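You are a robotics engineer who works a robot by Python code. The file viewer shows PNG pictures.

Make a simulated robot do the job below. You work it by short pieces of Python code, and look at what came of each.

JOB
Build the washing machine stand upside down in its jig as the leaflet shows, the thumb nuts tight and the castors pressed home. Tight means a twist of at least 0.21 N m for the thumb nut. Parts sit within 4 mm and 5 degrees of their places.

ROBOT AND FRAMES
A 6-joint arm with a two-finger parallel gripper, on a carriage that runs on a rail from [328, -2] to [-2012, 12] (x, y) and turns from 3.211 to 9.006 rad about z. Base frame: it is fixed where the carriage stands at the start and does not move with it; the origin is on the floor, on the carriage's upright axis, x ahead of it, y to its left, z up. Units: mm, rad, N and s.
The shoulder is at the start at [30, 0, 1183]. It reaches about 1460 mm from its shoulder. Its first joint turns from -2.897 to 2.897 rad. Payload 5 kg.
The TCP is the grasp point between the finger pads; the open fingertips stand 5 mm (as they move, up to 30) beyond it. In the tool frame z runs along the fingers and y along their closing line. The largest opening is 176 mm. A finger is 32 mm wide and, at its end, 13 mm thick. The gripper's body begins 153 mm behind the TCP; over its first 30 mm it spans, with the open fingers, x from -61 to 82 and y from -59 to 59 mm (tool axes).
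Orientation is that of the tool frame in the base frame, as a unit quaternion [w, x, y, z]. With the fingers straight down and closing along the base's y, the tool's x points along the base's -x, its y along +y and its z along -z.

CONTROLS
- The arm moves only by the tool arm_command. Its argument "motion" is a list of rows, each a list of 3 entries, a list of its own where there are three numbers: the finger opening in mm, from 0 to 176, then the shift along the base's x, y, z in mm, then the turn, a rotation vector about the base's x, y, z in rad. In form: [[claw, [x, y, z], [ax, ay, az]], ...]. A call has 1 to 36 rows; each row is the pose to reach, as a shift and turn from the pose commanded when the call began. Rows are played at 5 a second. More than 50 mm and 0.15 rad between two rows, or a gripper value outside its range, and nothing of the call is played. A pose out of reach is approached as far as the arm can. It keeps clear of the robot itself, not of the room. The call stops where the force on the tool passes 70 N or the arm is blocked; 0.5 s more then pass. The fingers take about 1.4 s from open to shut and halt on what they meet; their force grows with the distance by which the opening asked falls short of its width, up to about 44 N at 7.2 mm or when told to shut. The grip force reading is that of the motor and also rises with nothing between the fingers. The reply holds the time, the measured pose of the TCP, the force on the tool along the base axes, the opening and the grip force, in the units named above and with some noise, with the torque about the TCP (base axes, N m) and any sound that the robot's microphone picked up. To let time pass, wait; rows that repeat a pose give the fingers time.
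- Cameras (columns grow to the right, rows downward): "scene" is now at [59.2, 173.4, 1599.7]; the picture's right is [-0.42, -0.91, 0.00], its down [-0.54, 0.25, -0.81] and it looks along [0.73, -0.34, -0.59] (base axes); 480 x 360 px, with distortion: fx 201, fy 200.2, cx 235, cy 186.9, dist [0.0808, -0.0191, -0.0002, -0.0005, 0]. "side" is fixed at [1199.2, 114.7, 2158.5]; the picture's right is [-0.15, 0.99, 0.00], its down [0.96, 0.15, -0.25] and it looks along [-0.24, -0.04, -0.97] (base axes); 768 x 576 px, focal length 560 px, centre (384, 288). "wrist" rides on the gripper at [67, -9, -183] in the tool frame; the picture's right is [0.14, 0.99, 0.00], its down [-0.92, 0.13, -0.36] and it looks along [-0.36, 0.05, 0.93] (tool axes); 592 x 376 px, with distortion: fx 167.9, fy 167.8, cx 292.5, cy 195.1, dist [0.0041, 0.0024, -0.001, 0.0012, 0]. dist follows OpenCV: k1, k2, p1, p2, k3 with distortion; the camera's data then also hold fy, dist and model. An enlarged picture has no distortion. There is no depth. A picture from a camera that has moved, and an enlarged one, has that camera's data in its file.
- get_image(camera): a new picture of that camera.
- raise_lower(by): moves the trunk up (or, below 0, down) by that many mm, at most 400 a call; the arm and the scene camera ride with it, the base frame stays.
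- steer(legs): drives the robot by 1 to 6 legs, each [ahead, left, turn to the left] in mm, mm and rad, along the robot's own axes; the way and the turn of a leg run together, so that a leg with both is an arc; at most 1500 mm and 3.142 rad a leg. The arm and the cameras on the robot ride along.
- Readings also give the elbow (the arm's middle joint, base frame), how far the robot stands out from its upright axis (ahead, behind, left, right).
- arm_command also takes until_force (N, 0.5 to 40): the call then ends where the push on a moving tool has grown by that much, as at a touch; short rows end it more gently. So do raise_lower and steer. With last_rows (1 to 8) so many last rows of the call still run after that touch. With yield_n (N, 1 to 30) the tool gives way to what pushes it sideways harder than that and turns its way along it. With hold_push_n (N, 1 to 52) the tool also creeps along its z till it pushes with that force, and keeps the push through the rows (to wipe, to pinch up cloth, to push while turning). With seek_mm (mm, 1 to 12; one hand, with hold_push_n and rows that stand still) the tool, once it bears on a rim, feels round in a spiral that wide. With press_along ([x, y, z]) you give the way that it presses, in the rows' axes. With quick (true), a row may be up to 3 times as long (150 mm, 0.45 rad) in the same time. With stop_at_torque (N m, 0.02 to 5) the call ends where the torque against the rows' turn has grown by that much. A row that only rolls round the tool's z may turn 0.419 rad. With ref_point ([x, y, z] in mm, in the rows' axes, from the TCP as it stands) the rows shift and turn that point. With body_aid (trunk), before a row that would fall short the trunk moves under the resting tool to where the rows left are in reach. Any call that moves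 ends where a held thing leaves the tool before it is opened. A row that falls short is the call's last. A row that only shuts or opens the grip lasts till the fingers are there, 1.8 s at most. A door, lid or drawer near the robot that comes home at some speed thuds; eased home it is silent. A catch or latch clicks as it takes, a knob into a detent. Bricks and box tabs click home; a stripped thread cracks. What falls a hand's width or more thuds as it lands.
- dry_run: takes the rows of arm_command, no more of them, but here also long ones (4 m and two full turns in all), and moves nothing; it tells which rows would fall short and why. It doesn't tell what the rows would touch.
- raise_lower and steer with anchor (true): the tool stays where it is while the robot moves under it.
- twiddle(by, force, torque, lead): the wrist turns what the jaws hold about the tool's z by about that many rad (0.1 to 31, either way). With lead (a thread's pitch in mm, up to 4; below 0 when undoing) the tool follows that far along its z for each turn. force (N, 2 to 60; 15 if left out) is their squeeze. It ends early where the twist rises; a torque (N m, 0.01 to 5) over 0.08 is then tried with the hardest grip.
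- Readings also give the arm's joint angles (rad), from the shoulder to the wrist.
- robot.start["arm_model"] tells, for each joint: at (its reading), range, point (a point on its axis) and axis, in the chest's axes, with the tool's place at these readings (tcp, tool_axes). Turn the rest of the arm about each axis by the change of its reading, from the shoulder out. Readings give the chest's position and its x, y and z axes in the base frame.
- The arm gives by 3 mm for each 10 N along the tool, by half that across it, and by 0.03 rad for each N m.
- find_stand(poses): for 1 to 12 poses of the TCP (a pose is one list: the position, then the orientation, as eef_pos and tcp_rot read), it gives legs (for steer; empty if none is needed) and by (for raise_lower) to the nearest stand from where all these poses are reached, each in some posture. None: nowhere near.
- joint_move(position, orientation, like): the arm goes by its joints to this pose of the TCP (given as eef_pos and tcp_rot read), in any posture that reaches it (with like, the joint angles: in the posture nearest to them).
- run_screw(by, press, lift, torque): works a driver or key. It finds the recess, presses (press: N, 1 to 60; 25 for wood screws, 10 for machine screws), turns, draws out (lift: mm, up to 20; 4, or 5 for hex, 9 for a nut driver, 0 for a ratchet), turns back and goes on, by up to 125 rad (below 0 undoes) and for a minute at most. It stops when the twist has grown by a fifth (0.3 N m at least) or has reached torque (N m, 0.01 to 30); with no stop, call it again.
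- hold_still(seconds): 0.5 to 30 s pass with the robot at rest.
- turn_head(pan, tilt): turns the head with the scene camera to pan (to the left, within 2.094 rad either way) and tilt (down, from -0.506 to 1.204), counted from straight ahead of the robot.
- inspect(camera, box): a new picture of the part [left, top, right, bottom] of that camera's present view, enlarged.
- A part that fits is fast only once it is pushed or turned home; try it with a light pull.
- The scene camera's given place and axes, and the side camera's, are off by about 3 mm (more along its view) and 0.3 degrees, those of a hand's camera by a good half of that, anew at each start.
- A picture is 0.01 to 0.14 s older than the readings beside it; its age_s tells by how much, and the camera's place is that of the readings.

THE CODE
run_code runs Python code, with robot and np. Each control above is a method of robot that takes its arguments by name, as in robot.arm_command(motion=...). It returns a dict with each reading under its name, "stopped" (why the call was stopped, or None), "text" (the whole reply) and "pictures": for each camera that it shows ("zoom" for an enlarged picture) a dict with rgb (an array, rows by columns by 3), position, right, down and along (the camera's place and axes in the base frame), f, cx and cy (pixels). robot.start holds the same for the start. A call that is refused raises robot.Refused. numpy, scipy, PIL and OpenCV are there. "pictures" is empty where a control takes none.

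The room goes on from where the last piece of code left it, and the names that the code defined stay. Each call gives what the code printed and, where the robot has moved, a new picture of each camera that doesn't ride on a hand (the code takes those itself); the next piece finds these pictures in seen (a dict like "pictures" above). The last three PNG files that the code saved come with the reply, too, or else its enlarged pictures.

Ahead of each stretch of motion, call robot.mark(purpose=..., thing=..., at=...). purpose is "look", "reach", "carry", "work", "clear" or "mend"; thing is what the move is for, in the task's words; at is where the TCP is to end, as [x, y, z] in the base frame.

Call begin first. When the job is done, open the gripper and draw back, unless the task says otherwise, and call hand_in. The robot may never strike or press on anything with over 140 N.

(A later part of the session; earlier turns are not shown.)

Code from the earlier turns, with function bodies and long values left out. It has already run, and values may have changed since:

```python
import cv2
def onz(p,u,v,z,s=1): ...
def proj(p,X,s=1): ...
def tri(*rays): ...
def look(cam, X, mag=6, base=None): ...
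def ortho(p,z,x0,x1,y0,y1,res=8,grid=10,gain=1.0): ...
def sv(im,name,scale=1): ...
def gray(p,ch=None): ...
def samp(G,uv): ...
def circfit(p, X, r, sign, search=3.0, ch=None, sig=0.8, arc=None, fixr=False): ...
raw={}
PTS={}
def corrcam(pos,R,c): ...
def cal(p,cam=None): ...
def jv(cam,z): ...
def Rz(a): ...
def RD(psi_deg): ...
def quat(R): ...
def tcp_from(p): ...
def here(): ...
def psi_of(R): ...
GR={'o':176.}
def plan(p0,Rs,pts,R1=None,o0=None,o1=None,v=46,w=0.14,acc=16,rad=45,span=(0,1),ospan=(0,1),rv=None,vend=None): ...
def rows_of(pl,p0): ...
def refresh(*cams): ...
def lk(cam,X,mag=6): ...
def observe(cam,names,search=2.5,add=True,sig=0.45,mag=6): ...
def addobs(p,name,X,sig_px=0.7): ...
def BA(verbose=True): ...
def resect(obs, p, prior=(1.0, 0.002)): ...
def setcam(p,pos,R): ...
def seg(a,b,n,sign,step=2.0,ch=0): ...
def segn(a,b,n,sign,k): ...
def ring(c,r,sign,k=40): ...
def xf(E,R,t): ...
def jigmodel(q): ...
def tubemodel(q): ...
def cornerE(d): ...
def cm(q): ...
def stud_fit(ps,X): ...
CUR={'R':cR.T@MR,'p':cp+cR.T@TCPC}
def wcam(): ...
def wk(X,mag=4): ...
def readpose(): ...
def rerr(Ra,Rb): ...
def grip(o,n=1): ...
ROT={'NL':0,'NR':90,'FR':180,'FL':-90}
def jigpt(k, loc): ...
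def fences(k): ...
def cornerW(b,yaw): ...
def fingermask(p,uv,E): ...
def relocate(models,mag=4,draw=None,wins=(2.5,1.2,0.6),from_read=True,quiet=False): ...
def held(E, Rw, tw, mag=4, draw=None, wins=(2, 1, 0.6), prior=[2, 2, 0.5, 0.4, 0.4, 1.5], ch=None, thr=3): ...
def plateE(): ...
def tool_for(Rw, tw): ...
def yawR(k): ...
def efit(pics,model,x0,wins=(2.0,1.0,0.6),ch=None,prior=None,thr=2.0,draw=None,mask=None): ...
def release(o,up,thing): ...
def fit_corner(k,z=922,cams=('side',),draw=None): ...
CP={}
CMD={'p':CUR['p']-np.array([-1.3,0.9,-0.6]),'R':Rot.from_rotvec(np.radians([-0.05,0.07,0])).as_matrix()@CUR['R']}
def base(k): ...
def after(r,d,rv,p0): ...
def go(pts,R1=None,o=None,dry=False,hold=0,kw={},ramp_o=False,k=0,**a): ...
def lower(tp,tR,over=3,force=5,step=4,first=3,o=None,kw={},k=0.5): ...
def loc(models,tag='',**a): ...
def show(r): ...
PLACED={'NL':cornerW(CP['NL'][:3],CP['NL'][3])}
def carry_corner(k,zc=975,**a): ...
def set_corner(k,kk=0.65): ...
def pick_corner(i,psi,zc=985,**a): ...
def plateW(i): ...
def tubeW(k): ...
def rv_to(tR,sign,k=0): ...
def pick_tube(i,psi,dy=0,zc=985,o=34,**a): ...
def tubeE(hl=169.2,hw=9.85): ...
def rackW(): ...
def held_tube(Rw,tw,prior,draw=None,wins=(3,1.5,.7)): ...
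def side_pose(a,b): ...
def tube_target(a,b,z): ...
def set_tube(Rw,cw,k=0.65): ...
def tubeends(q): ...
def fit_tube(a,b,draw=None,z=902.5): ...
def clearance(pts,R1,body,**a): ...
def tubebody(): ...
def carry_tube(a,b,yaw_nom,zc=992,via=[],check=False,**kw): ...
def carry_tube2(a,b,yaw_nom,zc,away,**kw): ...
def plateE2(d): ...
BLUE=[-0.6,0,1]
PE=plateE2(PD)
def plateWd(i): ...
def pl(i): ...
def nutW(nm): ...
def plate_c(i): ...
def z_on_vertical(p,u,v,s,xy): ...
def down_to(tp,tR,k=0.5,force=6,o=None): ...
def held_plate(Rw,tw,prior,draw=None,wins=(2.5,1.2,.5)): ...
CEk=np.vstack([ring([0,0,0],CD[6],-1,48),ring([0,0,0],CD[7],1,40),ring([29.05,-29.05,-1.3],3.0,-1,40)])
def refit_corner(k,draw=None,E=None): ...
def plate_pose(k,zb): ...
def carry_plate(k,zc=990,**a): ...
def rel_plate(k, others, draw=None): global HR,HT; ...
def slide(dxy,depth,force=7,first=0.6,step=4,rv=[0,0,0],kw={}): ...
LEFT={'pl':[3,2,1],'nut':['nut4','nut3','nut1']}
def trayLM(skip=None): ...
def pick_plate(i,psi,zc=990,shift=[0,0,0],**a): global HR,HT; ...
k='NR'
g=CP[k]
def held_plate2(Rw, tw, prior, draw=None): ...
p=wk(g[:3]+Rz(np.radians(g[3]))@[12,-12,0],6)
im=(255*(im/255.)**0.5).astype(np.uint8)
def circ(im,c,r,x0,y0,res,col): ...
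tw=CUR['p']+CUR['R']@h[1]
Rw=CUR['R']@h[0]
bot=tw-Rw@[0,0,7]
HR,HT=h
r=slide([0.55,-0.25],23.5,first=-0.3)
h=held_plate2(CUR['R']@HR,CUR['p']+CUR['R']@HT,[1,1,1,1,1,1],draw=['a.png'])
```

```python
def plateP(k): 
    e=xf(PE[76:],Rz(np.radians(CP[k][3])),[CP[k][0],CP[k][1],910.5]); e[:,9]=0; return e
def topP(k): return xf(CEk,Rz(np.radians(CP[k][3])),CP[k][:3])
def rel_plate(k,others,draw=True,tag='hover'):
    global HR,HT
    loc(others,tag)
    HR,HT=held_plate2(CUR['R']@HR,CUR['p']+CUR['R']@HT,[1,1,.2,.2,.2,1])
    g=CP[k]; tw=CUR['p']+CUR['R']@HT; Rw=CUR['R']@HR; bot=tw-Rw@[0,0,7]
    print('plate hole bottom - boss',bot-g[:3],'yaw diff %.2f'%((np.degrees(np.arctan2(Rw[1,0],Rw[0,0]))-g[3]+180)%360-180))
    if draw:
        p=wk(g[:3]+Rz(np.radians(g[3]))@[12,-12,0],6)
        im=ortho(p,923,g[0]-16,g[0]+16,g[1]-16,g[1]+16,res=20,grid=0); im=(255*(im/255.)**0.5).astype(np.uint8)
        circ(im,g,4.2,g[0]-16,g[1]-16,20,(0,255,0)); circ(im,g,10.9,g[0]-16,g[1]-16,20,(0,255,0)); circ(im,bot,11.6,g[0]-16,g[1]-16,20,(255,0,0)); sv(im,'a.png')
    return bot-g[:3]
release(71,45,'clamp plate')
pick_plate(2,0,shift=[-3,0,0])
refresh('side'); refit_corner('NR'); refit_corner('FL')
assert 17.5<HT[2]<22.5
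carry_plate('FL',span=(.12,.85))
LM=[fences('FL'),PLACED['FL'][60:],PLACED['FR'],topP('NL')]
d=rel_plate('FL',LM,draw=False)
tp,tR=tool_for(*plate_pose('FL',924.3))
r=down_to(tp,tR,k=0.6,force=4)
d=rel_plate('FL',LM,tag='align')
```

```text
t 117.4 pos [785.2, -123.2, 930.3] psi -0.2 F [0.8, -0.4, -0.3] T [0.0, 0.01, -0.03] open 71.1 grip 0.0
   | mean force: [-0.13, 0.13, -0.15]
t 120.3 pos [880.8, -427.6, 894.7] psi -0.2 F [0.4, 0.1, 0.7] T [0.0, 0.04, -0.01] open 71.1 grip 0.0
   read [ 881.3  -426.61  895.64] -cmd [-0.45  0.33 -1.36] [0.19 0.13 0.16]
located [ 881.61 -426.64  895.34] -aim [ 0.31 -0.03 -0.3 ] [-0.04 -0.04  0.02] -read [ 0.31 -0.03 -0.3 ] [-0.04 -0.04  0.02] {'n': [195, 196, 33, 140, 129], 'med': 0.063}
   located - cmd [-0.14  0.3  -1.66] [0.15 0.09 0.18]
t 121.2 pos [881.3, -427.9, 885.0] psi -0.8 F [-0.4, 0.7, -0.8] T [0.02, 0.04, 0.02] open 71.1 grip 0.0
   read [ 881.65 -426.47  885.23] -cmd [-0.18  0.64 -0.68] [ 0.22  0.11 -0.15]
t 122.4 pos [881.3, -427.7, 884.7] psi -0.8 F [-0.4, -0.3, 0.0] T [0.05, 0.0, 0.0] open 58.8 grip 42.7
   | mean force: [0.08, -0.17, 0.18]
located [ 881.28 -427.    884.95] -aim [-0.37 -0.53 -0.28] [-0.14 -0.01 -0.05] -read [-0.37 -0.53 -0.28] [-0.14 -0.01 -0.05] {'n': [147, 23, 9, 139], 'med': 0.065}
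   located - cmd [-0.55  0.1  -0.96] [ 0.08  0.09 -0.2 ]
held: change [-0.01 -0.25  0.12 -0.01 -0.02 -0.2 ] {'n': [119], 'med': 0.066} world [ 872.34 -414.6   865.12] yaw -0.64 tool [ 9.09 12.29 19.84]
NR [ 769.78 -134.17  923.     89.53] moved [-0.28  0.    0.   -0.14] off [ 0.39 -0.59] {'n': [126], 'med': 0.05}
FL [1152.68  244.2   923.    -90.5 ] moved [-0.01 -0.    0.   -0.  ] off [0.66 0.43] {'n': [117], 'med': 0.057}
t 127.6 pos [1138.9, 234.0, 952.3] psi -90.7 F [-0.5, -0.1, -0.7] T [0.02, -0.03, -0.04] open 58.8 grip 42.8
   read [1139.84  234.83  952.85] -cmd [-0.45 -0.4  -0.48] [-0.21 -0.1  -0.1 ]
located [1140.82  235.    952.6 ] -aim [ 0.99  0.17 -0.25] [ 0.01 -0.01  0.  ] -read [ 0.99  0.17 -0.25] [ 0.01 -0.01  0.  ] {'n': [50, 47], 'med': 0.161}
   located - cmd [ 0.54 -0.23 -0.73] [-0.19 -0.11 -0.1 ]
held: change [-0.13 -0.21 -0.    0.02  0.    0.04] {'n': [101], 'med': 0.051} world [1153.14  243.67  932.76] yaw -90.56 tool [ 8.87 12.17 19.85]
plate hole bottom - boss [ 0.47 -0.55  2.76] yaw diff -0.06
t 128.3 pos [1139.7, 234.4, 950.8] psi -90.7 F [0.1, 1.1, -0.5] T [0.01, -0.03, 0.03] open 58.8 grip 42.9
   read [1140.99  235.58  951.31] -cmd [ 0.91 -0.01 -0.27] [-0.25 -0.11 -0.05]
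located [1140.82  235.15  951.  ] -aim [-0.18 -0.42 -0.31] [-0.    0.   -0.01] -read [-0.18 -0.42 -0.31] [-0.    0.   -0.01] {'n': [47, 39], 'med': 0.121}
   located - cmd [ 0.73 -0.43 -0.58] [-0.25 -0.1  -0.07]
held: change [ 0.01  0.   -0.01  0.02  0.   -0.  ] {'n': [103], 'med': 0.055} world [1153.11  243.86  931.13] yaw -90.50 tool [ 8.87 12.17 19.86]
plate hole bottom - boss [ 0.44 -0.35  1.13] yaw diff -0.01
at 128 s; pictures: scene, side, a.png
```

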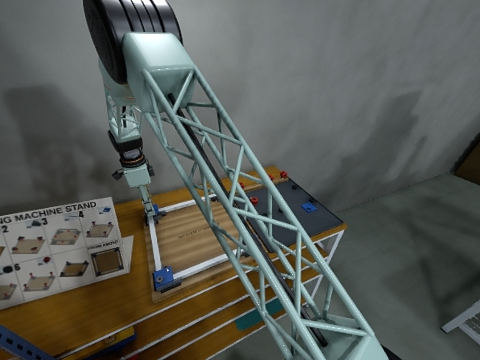

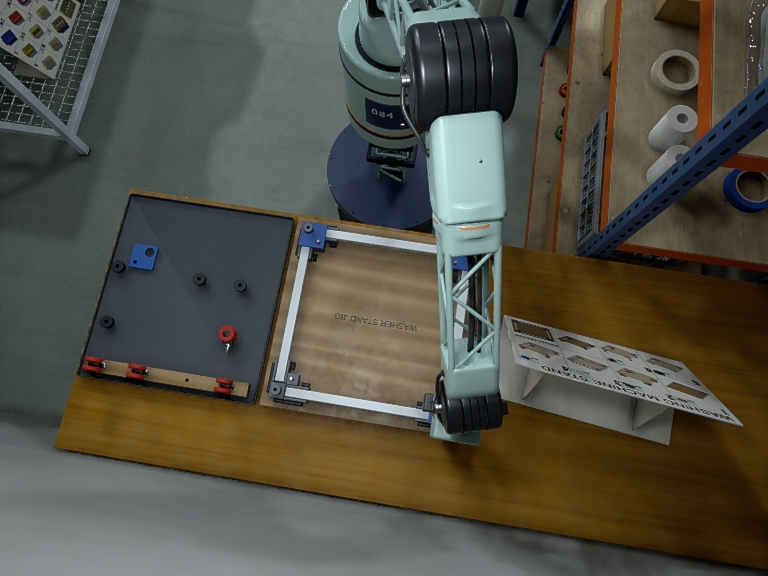

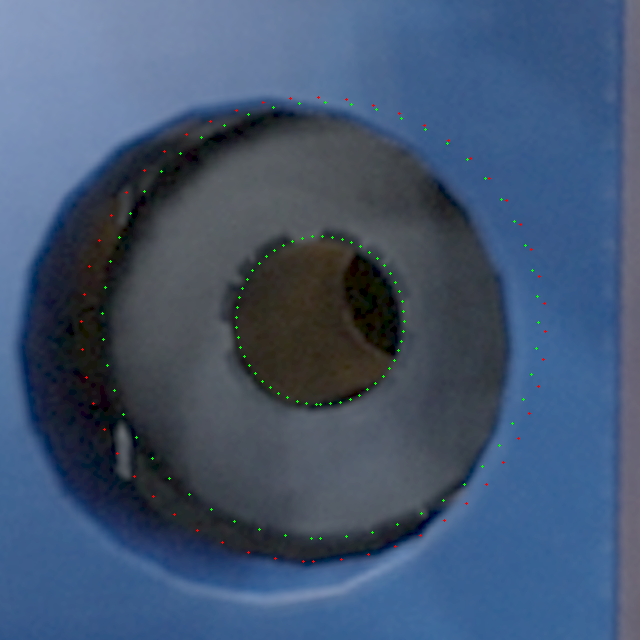

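```python
def finish_plate(k,d,LM):
    r=slide([-d[0],-d[1]],d[2]+22.5,first=0.4)
    loc(LM,'down')
    if r['stopped']: CMD['p'][2]=CUR['p'][2]
    zt=(CUR['p']+CUR['R']@HT)[2]; print('plate top',zt); return zt<912.5
ok=finish_plate('FL',d,LM)
if ok:
    release(71,45,'clamp plate')
    pick_plate(1,-90)
    refresh('side'); refit_corner('FL'); refit_corner('FR')
    assert 17.5<HT[2]<22.5
    tp,tR=tool_for(*plate_pose('FR',926.5)); rv=rv_to(tR,+1)
    carry_plate('FR',zc=995,span=(.07,.92),rv=rv,w=0.145)
    LM=[fences('FR'),PLACED['FR'][60:],topP('NR'),topP('FL'),rackW()]
    d=rel_plate('FR',LM)
```

```text
t 130.5 pos [1138.3, 233.7, 930.8] psi -90.5 F [0.0, 0.2, 0.5] T [-0.03, 0.01, 0.0] open 58.8 grip 42.9
   | stopped in row 8: the force on the tool changed by as much as was asked; the commanded pose now lies on the row's line, as far along as the tool got
   read [1139.5   234.68  931.38] -cmd [-0.15 -1.27  3.44] [-0.18 -0.27 -0.13]
   went down 19.612717762244074
located [1139.76  235.09  931.5 ] -aim [0.26 0.41 0.11] [0.02 0.02 0.03] -read [0.26 0.41 0.11] [0.02 0.02 0.03] {'n': [70, 66], 'med': 0.121}
   located - cmd [ 0.11 -0.85  0.11] [-0.16 -0.25 -0.1 ]
plate top 911.680663732702
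t 131.5 pos [1138.4, 233.6, 930.9] psi -90.5 F [0.3, 0.3, 0.4] T [0.0, 0.01, -0.02] open 70.7 grip 0.1
   | mean force: [-0.05, 0.2, 0.06]
t 136.5 pos [882.7, -528.3, 895.4] psi -90.6 F [-0.7, 0.4, 0.2] T [0.03, -0.02, 0.0] open 70.4 grip 0.1
   read [ 884.1  -527.05  896.26] -cmd [ 0.06 -0.17 -0.74] [ 0.18 -0.09 -0.15]
located [ 883.53 -526.53  896.07] -aim [-0.57  0.52 -0.18] [ 0.02  0.01 -0.04] -read [-0.57  0.52 -0.18] [ 0.02  0.01 -0.04] {'n': [160, 20, 108], 'med': 0.074}
   located - cmd [-0.51  0.35 -0.93] [ 0.2  -0.07 -0.19]
t 137.6 pos [883.8, -526.9, 885.6] psi -90.6 F [0.6, -0.1, 0.2] T [-0.01, -0.01, 0.03] open 70.4 grip 0.0
   read [ 884.69 -526.17  886.3 ] -cmd [0.37 0.91 0.79] [ 0.06 -0.22 -0.35]
t 138.4 pos [883.7, -527.2, 885.6] psi -90.2 F [-0.9, -0.3, 1.2] T [-0.05, 0.06, -0.01] open 58.8 grip 37.6
   | mean force: [-0.43, -0.11, 0.52]
located [ 883.9  -525.79  885.82] -aim [-0.79  0.37 -0.47] [-0.    0.    0.02] -read [-0.79  0.37 -0.47] [-0.    0.    0.02] {'n': [11, 24], 'med': 0.139}
   located - cmd [-0.42  1.28  0.31] [ 0.06 -0.22 -0.33]
held: change [-0.32  0.95  0.44 -0.06 -0.03 -0.47] {'n': [132], 'med': 0.052} world [ 871.32 -513.34  865.44] yaw -0.91 tool [ 12.33 -12.79  20.33]
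FL [1152.68  244.23  923.    -90.51] moved [ 0.    0.02 -0.   -0.02] off [0.66 0.46] {'n': [126], 'med': 0.06}
FR [1149.94 -135.77  923.    179.49] moved [ 0.   -0.    0.   -0.01] off [0.56 0.45] {'n': [111], 'med': 0.061}
t 144.3 pos [1136.0, -123.7, 953.0] psi 89.5 F [0.4, 0.7, -0.1] T [0.05, 0.0, 0.01] open 58.8 grip 37.2
   read [1135.76 -123.47  953.29] -cmd [-1.5  -0.08 -0.58] [ 0.42 -0.27 -0.21]
located [1136.92 -123.47  953.54] -aim [ 1.16 -0.    0.25] [-0.01  0.09 -0.12] -read [ 1.16 -0.    0.25] [-0.01  0.09 -0.12] {'n': [63, 63, 28], 'med': 0.195}
   located - cmd [-0.34 -0.09 -0.33] [ 0.41 -0.18 -0.33]
held: change [-0.28 -0.03  0.01  0.04  0.02 -0.15] {'n': [94], 'med': 0.086} world [1149.31 -135.82  933.14] yaw 179.01 tool [ 12.36 -12.51  20.32]
plate hole bottom - boss [-0.61  0.    3.14] yaw diff -0.49
at 144 s; pictures: scene, side, a.png
```

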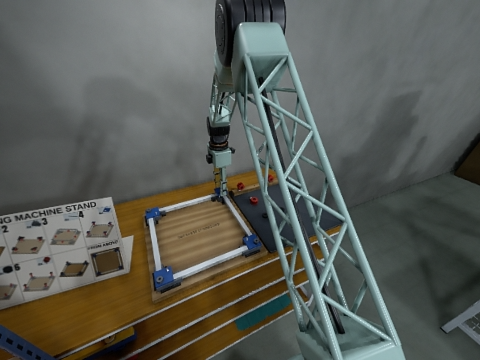

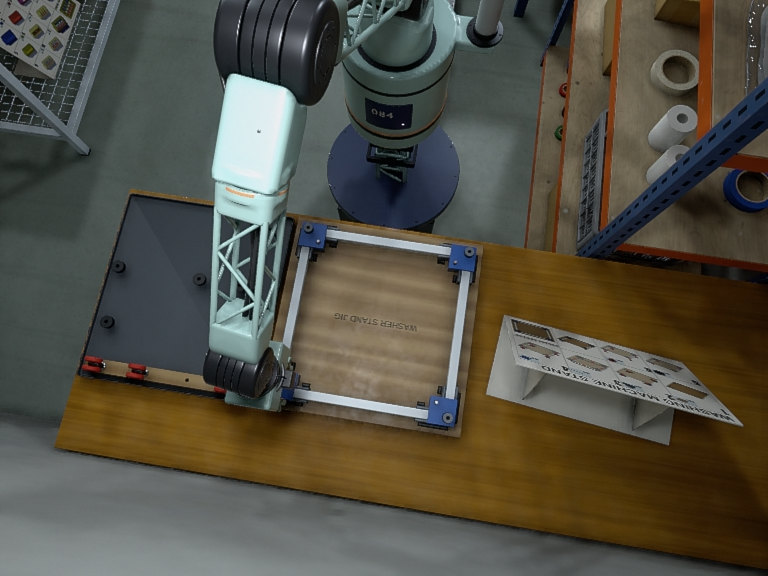

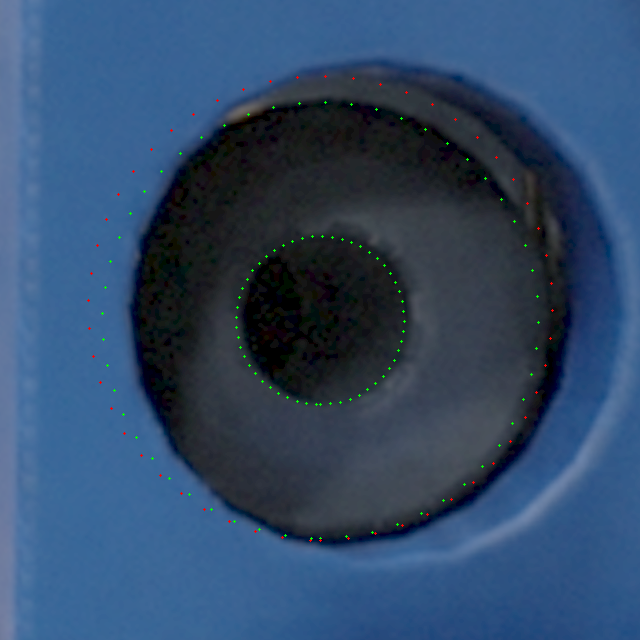

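```python
tp,tR=tool_for(*plate_pose('FR',924.2))
r=down_to(tp+[0,0.15,0],tR,k=0.9,force=4)
d=rel_plate('FR',LM,tag='align')
if np.hypot(*d[:2])<1.2:
    ok=finish_plate('FR',d-[0,0.15,0],LM)
    _=held_plate2(CUR['R']@HR,CUR['p']+CUR['R']@HT,[1,1,1,1,1,1],draw=['b.png'])
```

```text
t 145.0 pos [1136.6, -123.9, 949.8] psi 90.0 F [0.2, -0.1, -0.2] T [-0.01, 0.02, 0.01] open 58.8 grip 38.1
   read [1136.   -123.32  950.64] -cmd [-1.81 -0.18 -1.2 ] [-0.09 -0.08 -0.19]
located [1137.07 -123.47  951.2 ] -aim [ 1.07 -0.15  0.57] [ 0.07 -0.11  0.07] -read [ 1.07 -0.15  0.57] [ 0.07 -0.11  0.07] {'n': [71, 73, 96], 'med': 0.156}
   located - cmd [-0.74 -0.33 -0.63] [-0.02 -0.19 -0.13]
held: change [-0.01 -0.02  0.02  0.03  0.02  0.01] {'n': [91], 'med': 0.108} world [1149.54 -136.    930.97] yaw 179.67 tool [ 12.39 -12.49  20.3 ]
plate hole bottom - boss [-0.4  -0.27  0.97] yaw diff 0.18
t 147.2 pos [1137.5, -123.4, 931.8] psi 90.1 F [-0.7, 0.3, -0.2] T [0.01, -0.06, 0.0] open 58.8 grip 36.8
   | stopped in row 8: the force on the tool changed by as much as was asked; the commanded pose now lies on the row's line, as far along as the tool got
   read [1137.04 -122.82  932.16] -cmd [-1.17 -0.1   3.79] [-0.15 -0.02 -0.16]
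   went down 19.044359660218333
located [1137.11 -122.44  931.65] -aim [ 0.08  0.38 -0.51] [ 0.07 -0.15  0.01] -read [ 0.08  0.38 -0.51] [ 0.07 -0.15  0.01] {'n': [78, 74, 105], 'med': 0.15}
   located - cmd [-1.09  0.28 -0.51] [-0.08 -0.18 -0.14]
plate top 911.4267311861188
held: change [-0.01 -0.42  0.27  0.6  -0.33  0.12] {'n': [64], 'med': 0.07} world [1149.57 -135.42  911.7 ] yaw 179.77 tool [ 12.82 -12.49  20.03]
at 147 s; pictures: scene, side, a.png, b.png
```

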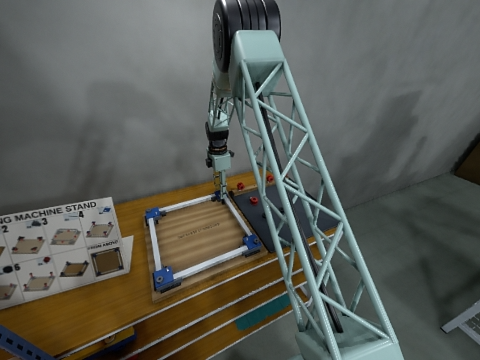

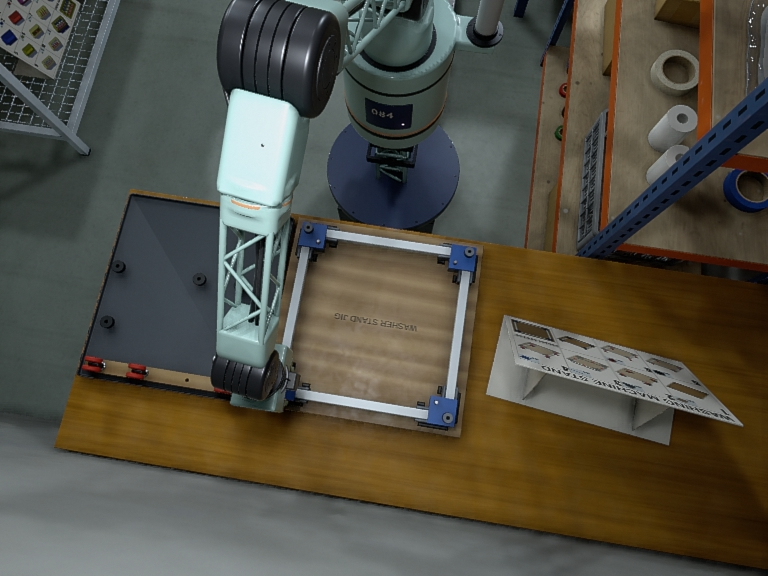

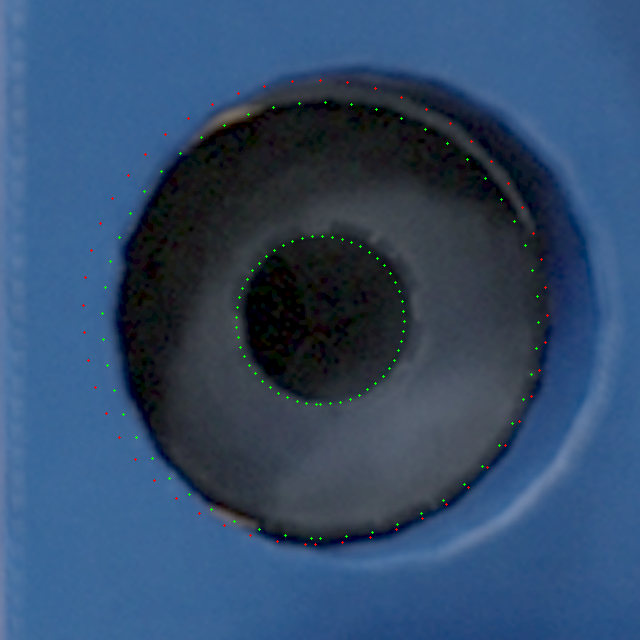

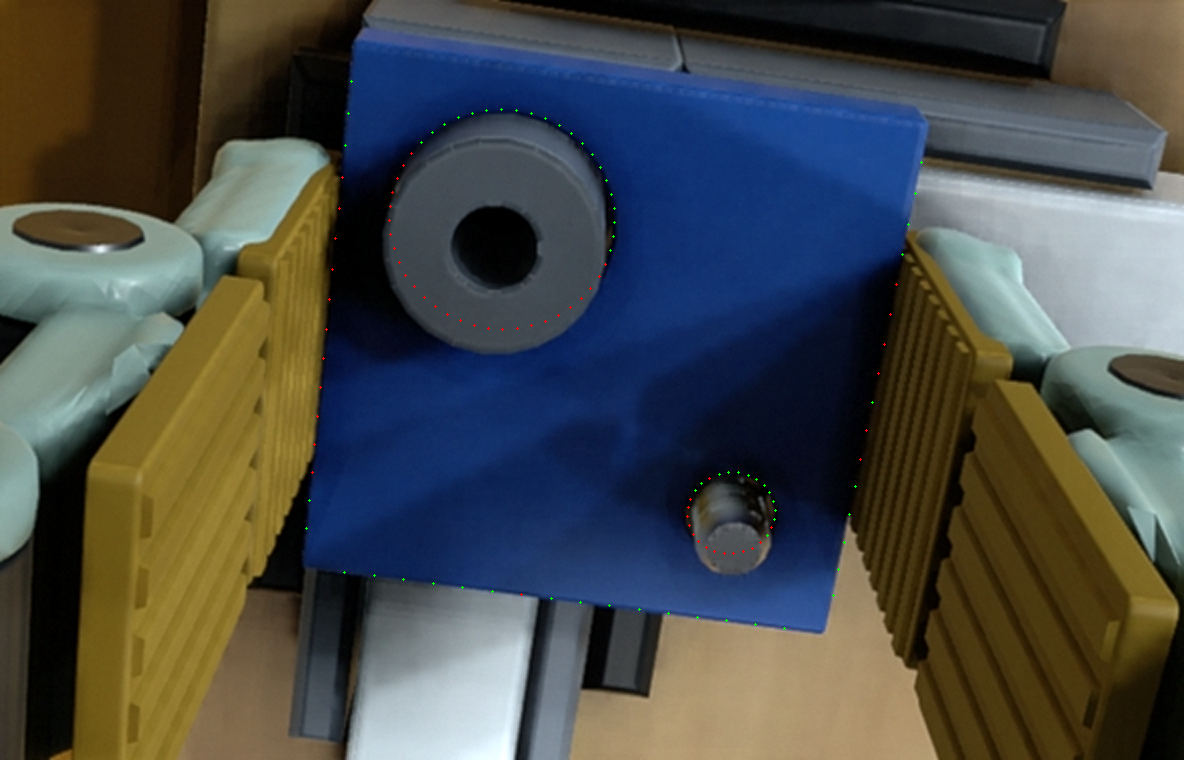

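```python
def ngon(c,ap,yaw,n=12,sign=0,k=4):
    E=[]; hw=ap*np.tan(np.pi/n)*0.8
    for i in range(n): E.append(xf(segn([ap,-hw,0],[ap,hw,0],[1,0,0],sign,k),Rz(np.radians(yaw)+i*2*np.pi/n),c))
    return np.vstack(E)
refresh()
PTS['nut2']=np.array([1054.3,-566.3,876.2])
NUT={}
for nm in ('nut4','nut3','nut1','nut2'):
    p=cal(raw['nut4','side'][0]) if nm=='nut4' else lk('side',PTS[nm])
    c,rr,e,ok=circfit(p,PTS[nm],4.5,1,search=3); best=None
    for y0 in range(0,30,5):
        x,info=efit([p],lambda q:ngon([q[0],q[1],c[2]],q[3],q[2]),[c[0],c[1],y0,14.5],wins=(.8,.5,.4),prior=[.1,.1,10,.5],thr=2)
        if best is None or info['med']<best[1]['med']: best=(x,info)
    print(nm,c,round(rr,2),best); NUT[nm]=best[0]; PTS[nm]=c
    NUT[nm+'p']=p
ims=[]
for nm in ('nut4','nut3','nut1','nut2'):
    c=PTS[nm]; im=ortho(NUT[nm+'p'],c[2],c[0]-22,c[0]+22,c[1]-22,c[1]+22,res=10,grid=0); im=(255*(im/255.)**0.5).astype(np.uint8)
    for e in ngon([NUT[nm][0],NUT[nm][1],0],NUT[nm][3],NUT[nm][2]): cv2.circle(im,(int(round((e[1]-c[1]+22)*10)),int(round((e[0]-c[0]+22)*10))),1,(0,255,0),-1)
    ims.append(im[:440,:440])
sv(np.vstack([np.hstack(ims[:2]),np.hstack(ims[2:])]),'a.png')
p=wk(PTS['nut4'],6); sv((255*(p['rgb']/255.)**0.5).astype(np.uint8),'b.png',2); PN=p
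```

```text
nut4 [ 921.22 -276.53  876.23] 4.68 (array([ 921.28, -276.53,   15.21,   13.99]), {'n': [44], 'med': 0.071})
nut3 [ 920.47 -376.62  876.26] 4.58 (array([ 920.43, -376.68,   12.95,   14.31]), {'n': [41], 'med': 0.087})
nut1 [ 919.07 -576.56  876.25] 4.61 (array([ 919.03, -576.55,   13.91,   14.12]), {'n': [44], 'med': 0.097})
nut2 [1054.12 -566.59  876.2 ] 4.56 (array([1054.06, -566.64,   22.79,   14.3 ]), {'n': [44], 'med': 0.084})
at 147 s; pictures: a.png, b.png
```

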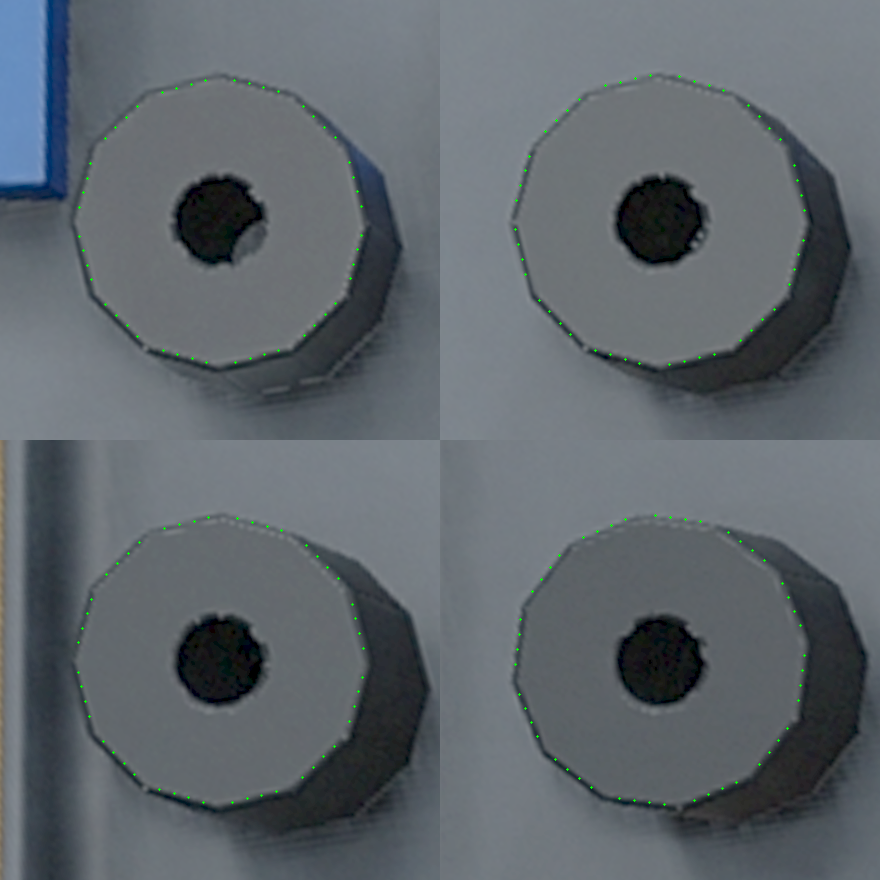

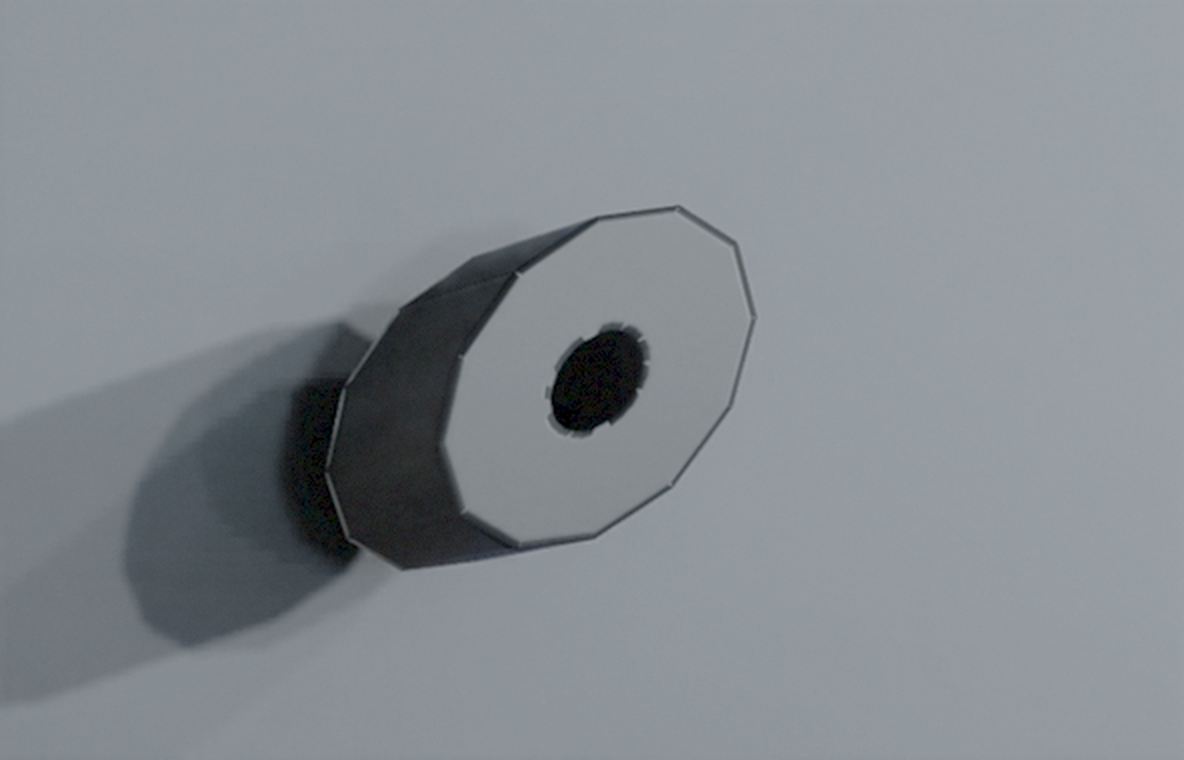

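```python
NE=np.vstack([ngon([0,0,0],14.2,0,sign=0,k=4),ring([0,0,0],4.5,1,30)])
NYAW={'nut4':14.6,'nut3':14.6,'nut1':14.6,'nut2':22.8}
LEFT['nut']=['nut4','nut3','nut1','nut2']
def nutW(nm): return xf(NE,Rz(np.radians(NYAW[nm])),PTS[nm])
def pick_nut(nm,psi,zc=985,extra=[],**a):
    global HR,HT
    c=PTS[nm]; p0=CMD['p']; psi=NYAW[nm]+30*round((psi-NYAW[nm])/30); R=RD(psi)
    robot.mark(purpose='reach',thing='thumb nut',at=[round(c[0]),round(c[1]),894])
    go([[p0[0],p0[1],zc],[c[0],c[1],zc-15],[c[0],c[1],905]],R,o=42,ramp_o=GR['o']>50,ospan=(.2,.7),**a)
    loc(trayLM()+extra,'hover')
    down_to([c[0],c[1],894.2],R,k=0.7)
    r=grip(20); assert 27<r['opening']<31.5
    LEFT['nut'].remove(nm)
    loc(trayLM()+extra+[nutW(nm)[48:]],'pick')
    HR,HT=held(NE,Rz(np.radians(NYAW[nm])),PTS[nm].copy(),prior=[2,2,.05,.02,.02,5],mag=6,draw=['a.png'],thr=2,wins=(1.5,.8,.5))
release(71,45,'clamp plate')
pick_nut('nut4',75,extra=[topP('NR'),topP('FR')])
refresh(); refit_corner('FR',draw=['b.png'])
sv(lk('scene',PTS['nut4'],10)['rgb'],'c.png',2)
```

```text
t 147.8 pos [1137.5, -123.4, 931.8] psi 90.1 F [-0.1, 0.1, 0.0] T [0.01, -0.03, 0.0] open 71.2 grip 0.3
   | mean force: [-0.01, -0.14, -0.24]
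t 150.4 pos [920.4, -276.4, 905.1] psi 74.5 F [1.1, 0.1, -0.3] T [-0.07, -0.06, -0.01] open 42.5 grip 0.0
   read [ 920.03 -276.1   905.15] -cmd [-1.19  0.43  0.15] [ 0.17  0.1  -0.18]
located [ 920.55 -276.21  904.42] -aim [ 0.52 -0.11 -0.73] [ 0.01 -0.09  0.04] -read [ 0.52 -0.11 -0.73] [ 0.01 -0.09  0.04] {'n': [72, 73, 19, 80], 'med': 0.177}
   located - cmd [-0.67  0.32 -0.58] [ 0.18  0.01 -0.13]
t 151.3 pos [919.9, -276.9, 893.8] psi 74.5 F [0.4, -0.2, 0.8] T [-0.07, -0.04, -0.02] open 42.5 grip 0.1
   read [ 919.84 -275.85  895.12] -cmd [-1.85  0.91  0.52] [ 0.18  0.15 -0.24]
t 152.5 pos [919.9, -276.9, 894.1] psi 74.5 F [-0.1, -0.6, 0.0] T [0.0, 0.02, 0.0] open 28.9 grip 43.0
   | mean force: [0.16, -0.22, 0.15]
located [ 920.51 -275.94  894.05] -aim [ 0.67 -0.09 -1.07] [-0.02 -0.17  0.05] -read [ 0.67 -0.09 -1.07] [-0.02 -0.17  0.05] {'n': [78, 20, 80, 18], 'med': 0.193}
   located - cmd [-1.17  0.82 -0.56] [ 0.16 -0.02 -0.19]
held: change [-0.61  0.4   0.    0.   -0.   -0.03] {'n': [52], 'med': 0.092} world [ 920.61 -276.13  876.23] yaw 14.57 tool [ 0.17 -0.14 17.81]
FR [1150.01 -135.86  923.    179.52] moved [ 0.07 -0.09 -0.    0.02] off [0.63 0.36] {'n': [119], 'med': 0.058}
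at 153 s; pictures: scene, side, a.png, b.png, c.png
```

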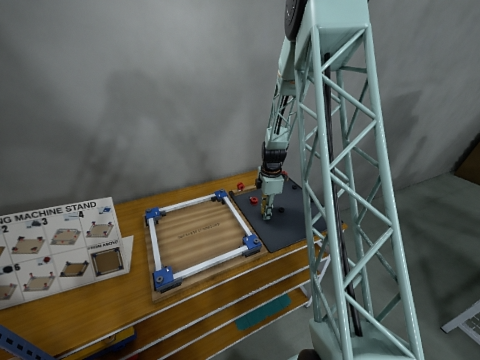

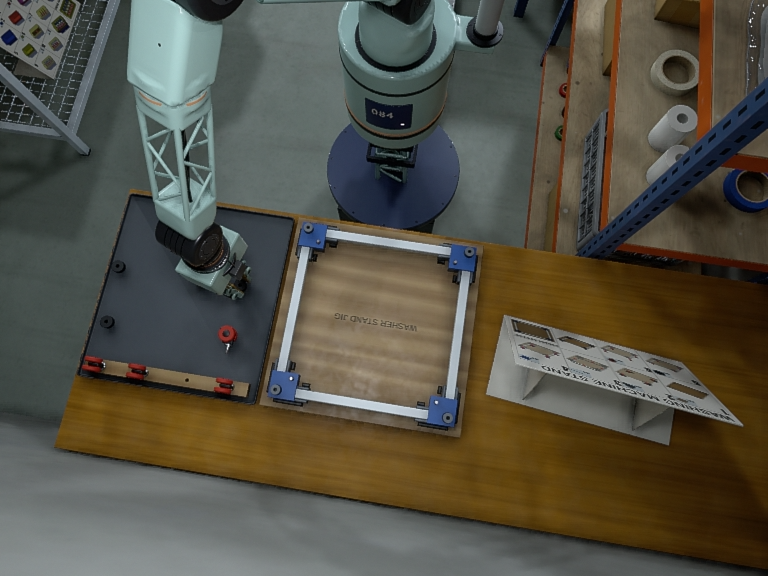

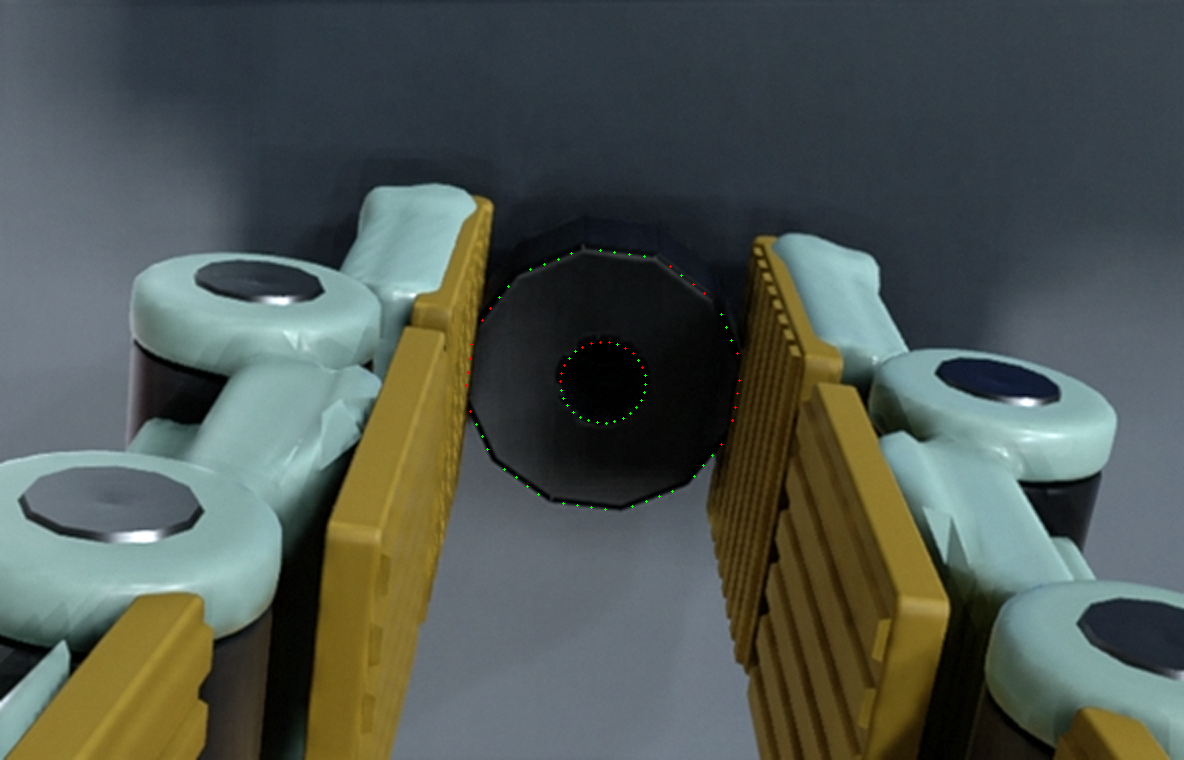

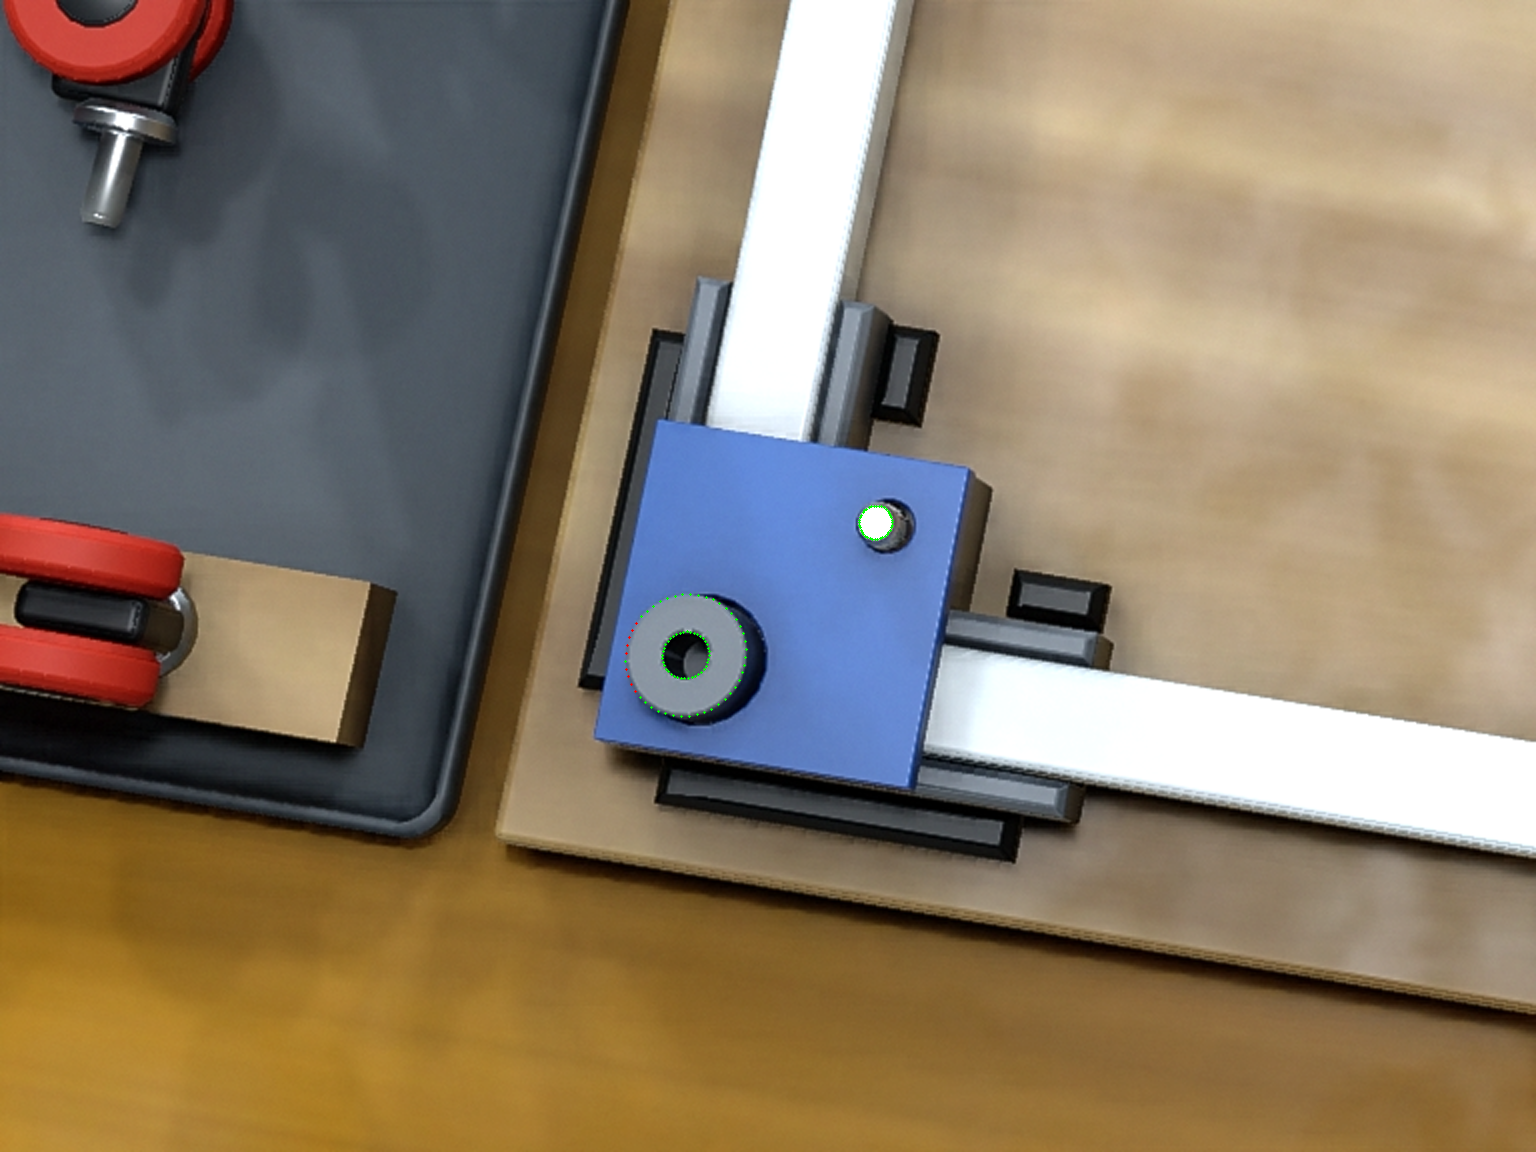

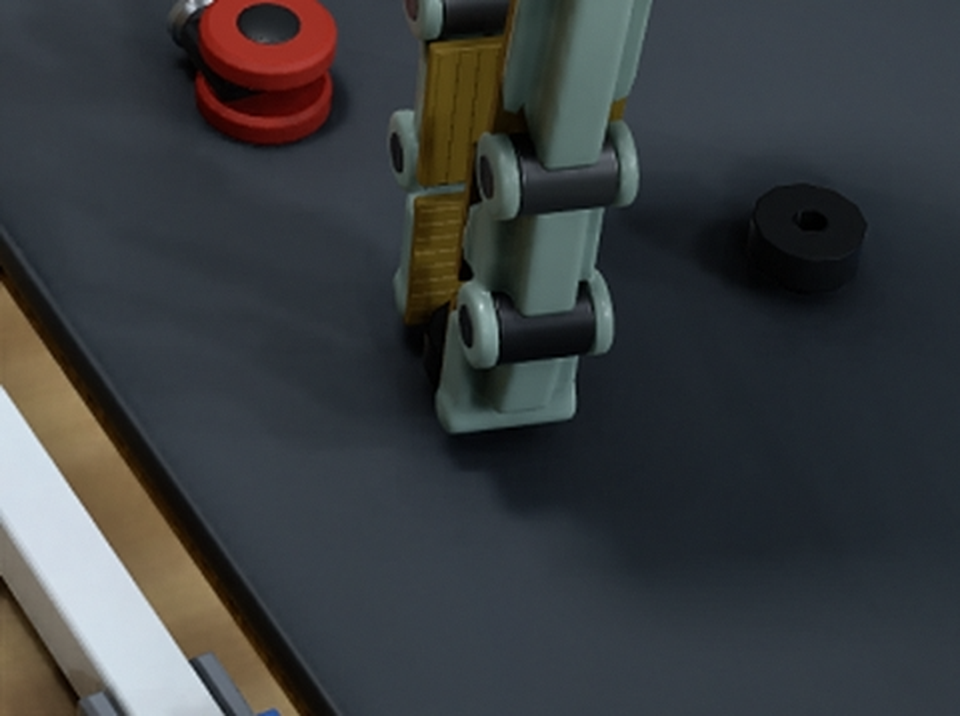

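```python
def stud(k): return CP[k][:3]+Rz(np.radians(CP[k][3]))@[29.05,-29.05,-1.3]
NH=18.2
def nut_tool(k,zb,psi):
    R=RD(psi); s=stud(k); return np.array([s[0],s[1],zb+NH])-R@HT,R
def cornerLM(k):
    oth=[j for j in ROT if j!=k and abs((ROT[j]-ROT[k]+180)%360-180)==90]
    return [topP(k)[:88],plateP(k),fences(k)]+[np.vstack([topP(j)[:88],plateP(j)]) for j in oth]
def nut_off(k,tag,draw=None):
    loc(cornerLM(k),tag,draw=draw); d=CUR['p']+CUR['R']@(HT+[0,0,NH])-stud(k); print('nut bottom - stud top',d); return d
def carry_nut(k,psi,zc=995,**a):
    tp,tR=nut_tool(k,925,psi); p0=CMD['p']
    robot.mark(purpose='carry',thing='thumb nut',at=(tp-[0,0,5]).round().tolist())
    go([[p0[0],p0[1],zc],[tp[0],tp[1],zc],tp],tR,**a)
CMD['p']+=np.array([-0.4,0.3,-0.3])
carry_nut('NR',74.6)
d=nut_off('NR','hover',draw=['a.png'])
refresh('scene'); p=lk('scene',stud('NR')+[0,0,5],10); sv((255*(p['rgb']/255.)**0.7).astype(np.uint8),'b.png',2)
```

```text
t 154.9 pos [799.1, -106.9, 958.1] psi 74.5 F [-0.2, 0.6, 0.2] T [0.05, 0.0, 0.0] open 28.9 grip 42.9
   read [ 798.99 -105.4   959.43] -cmd [ 0.01 -0.24 -1.59] [ 0.23  0.17 -0.03]
located [ 799.35 -105.78  960.07] -aim [ 0.36 -0.37  0.64] [ 0.05 -0.01 -0.05] -read [ 0.36 -0.37  0.64] [ 0.05 -0.01 -0.05] {'n': [153, 154, 156, 89], 'med': 0.097}
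   located - cmd [ 0.37 -0.62 -0.95] [ 0.28  0.16 -0.08]
nut bottom - stud top [ 0.27 -0.44  2.35]
at 155 s; pictures: scene, side, a.png, b.png
```

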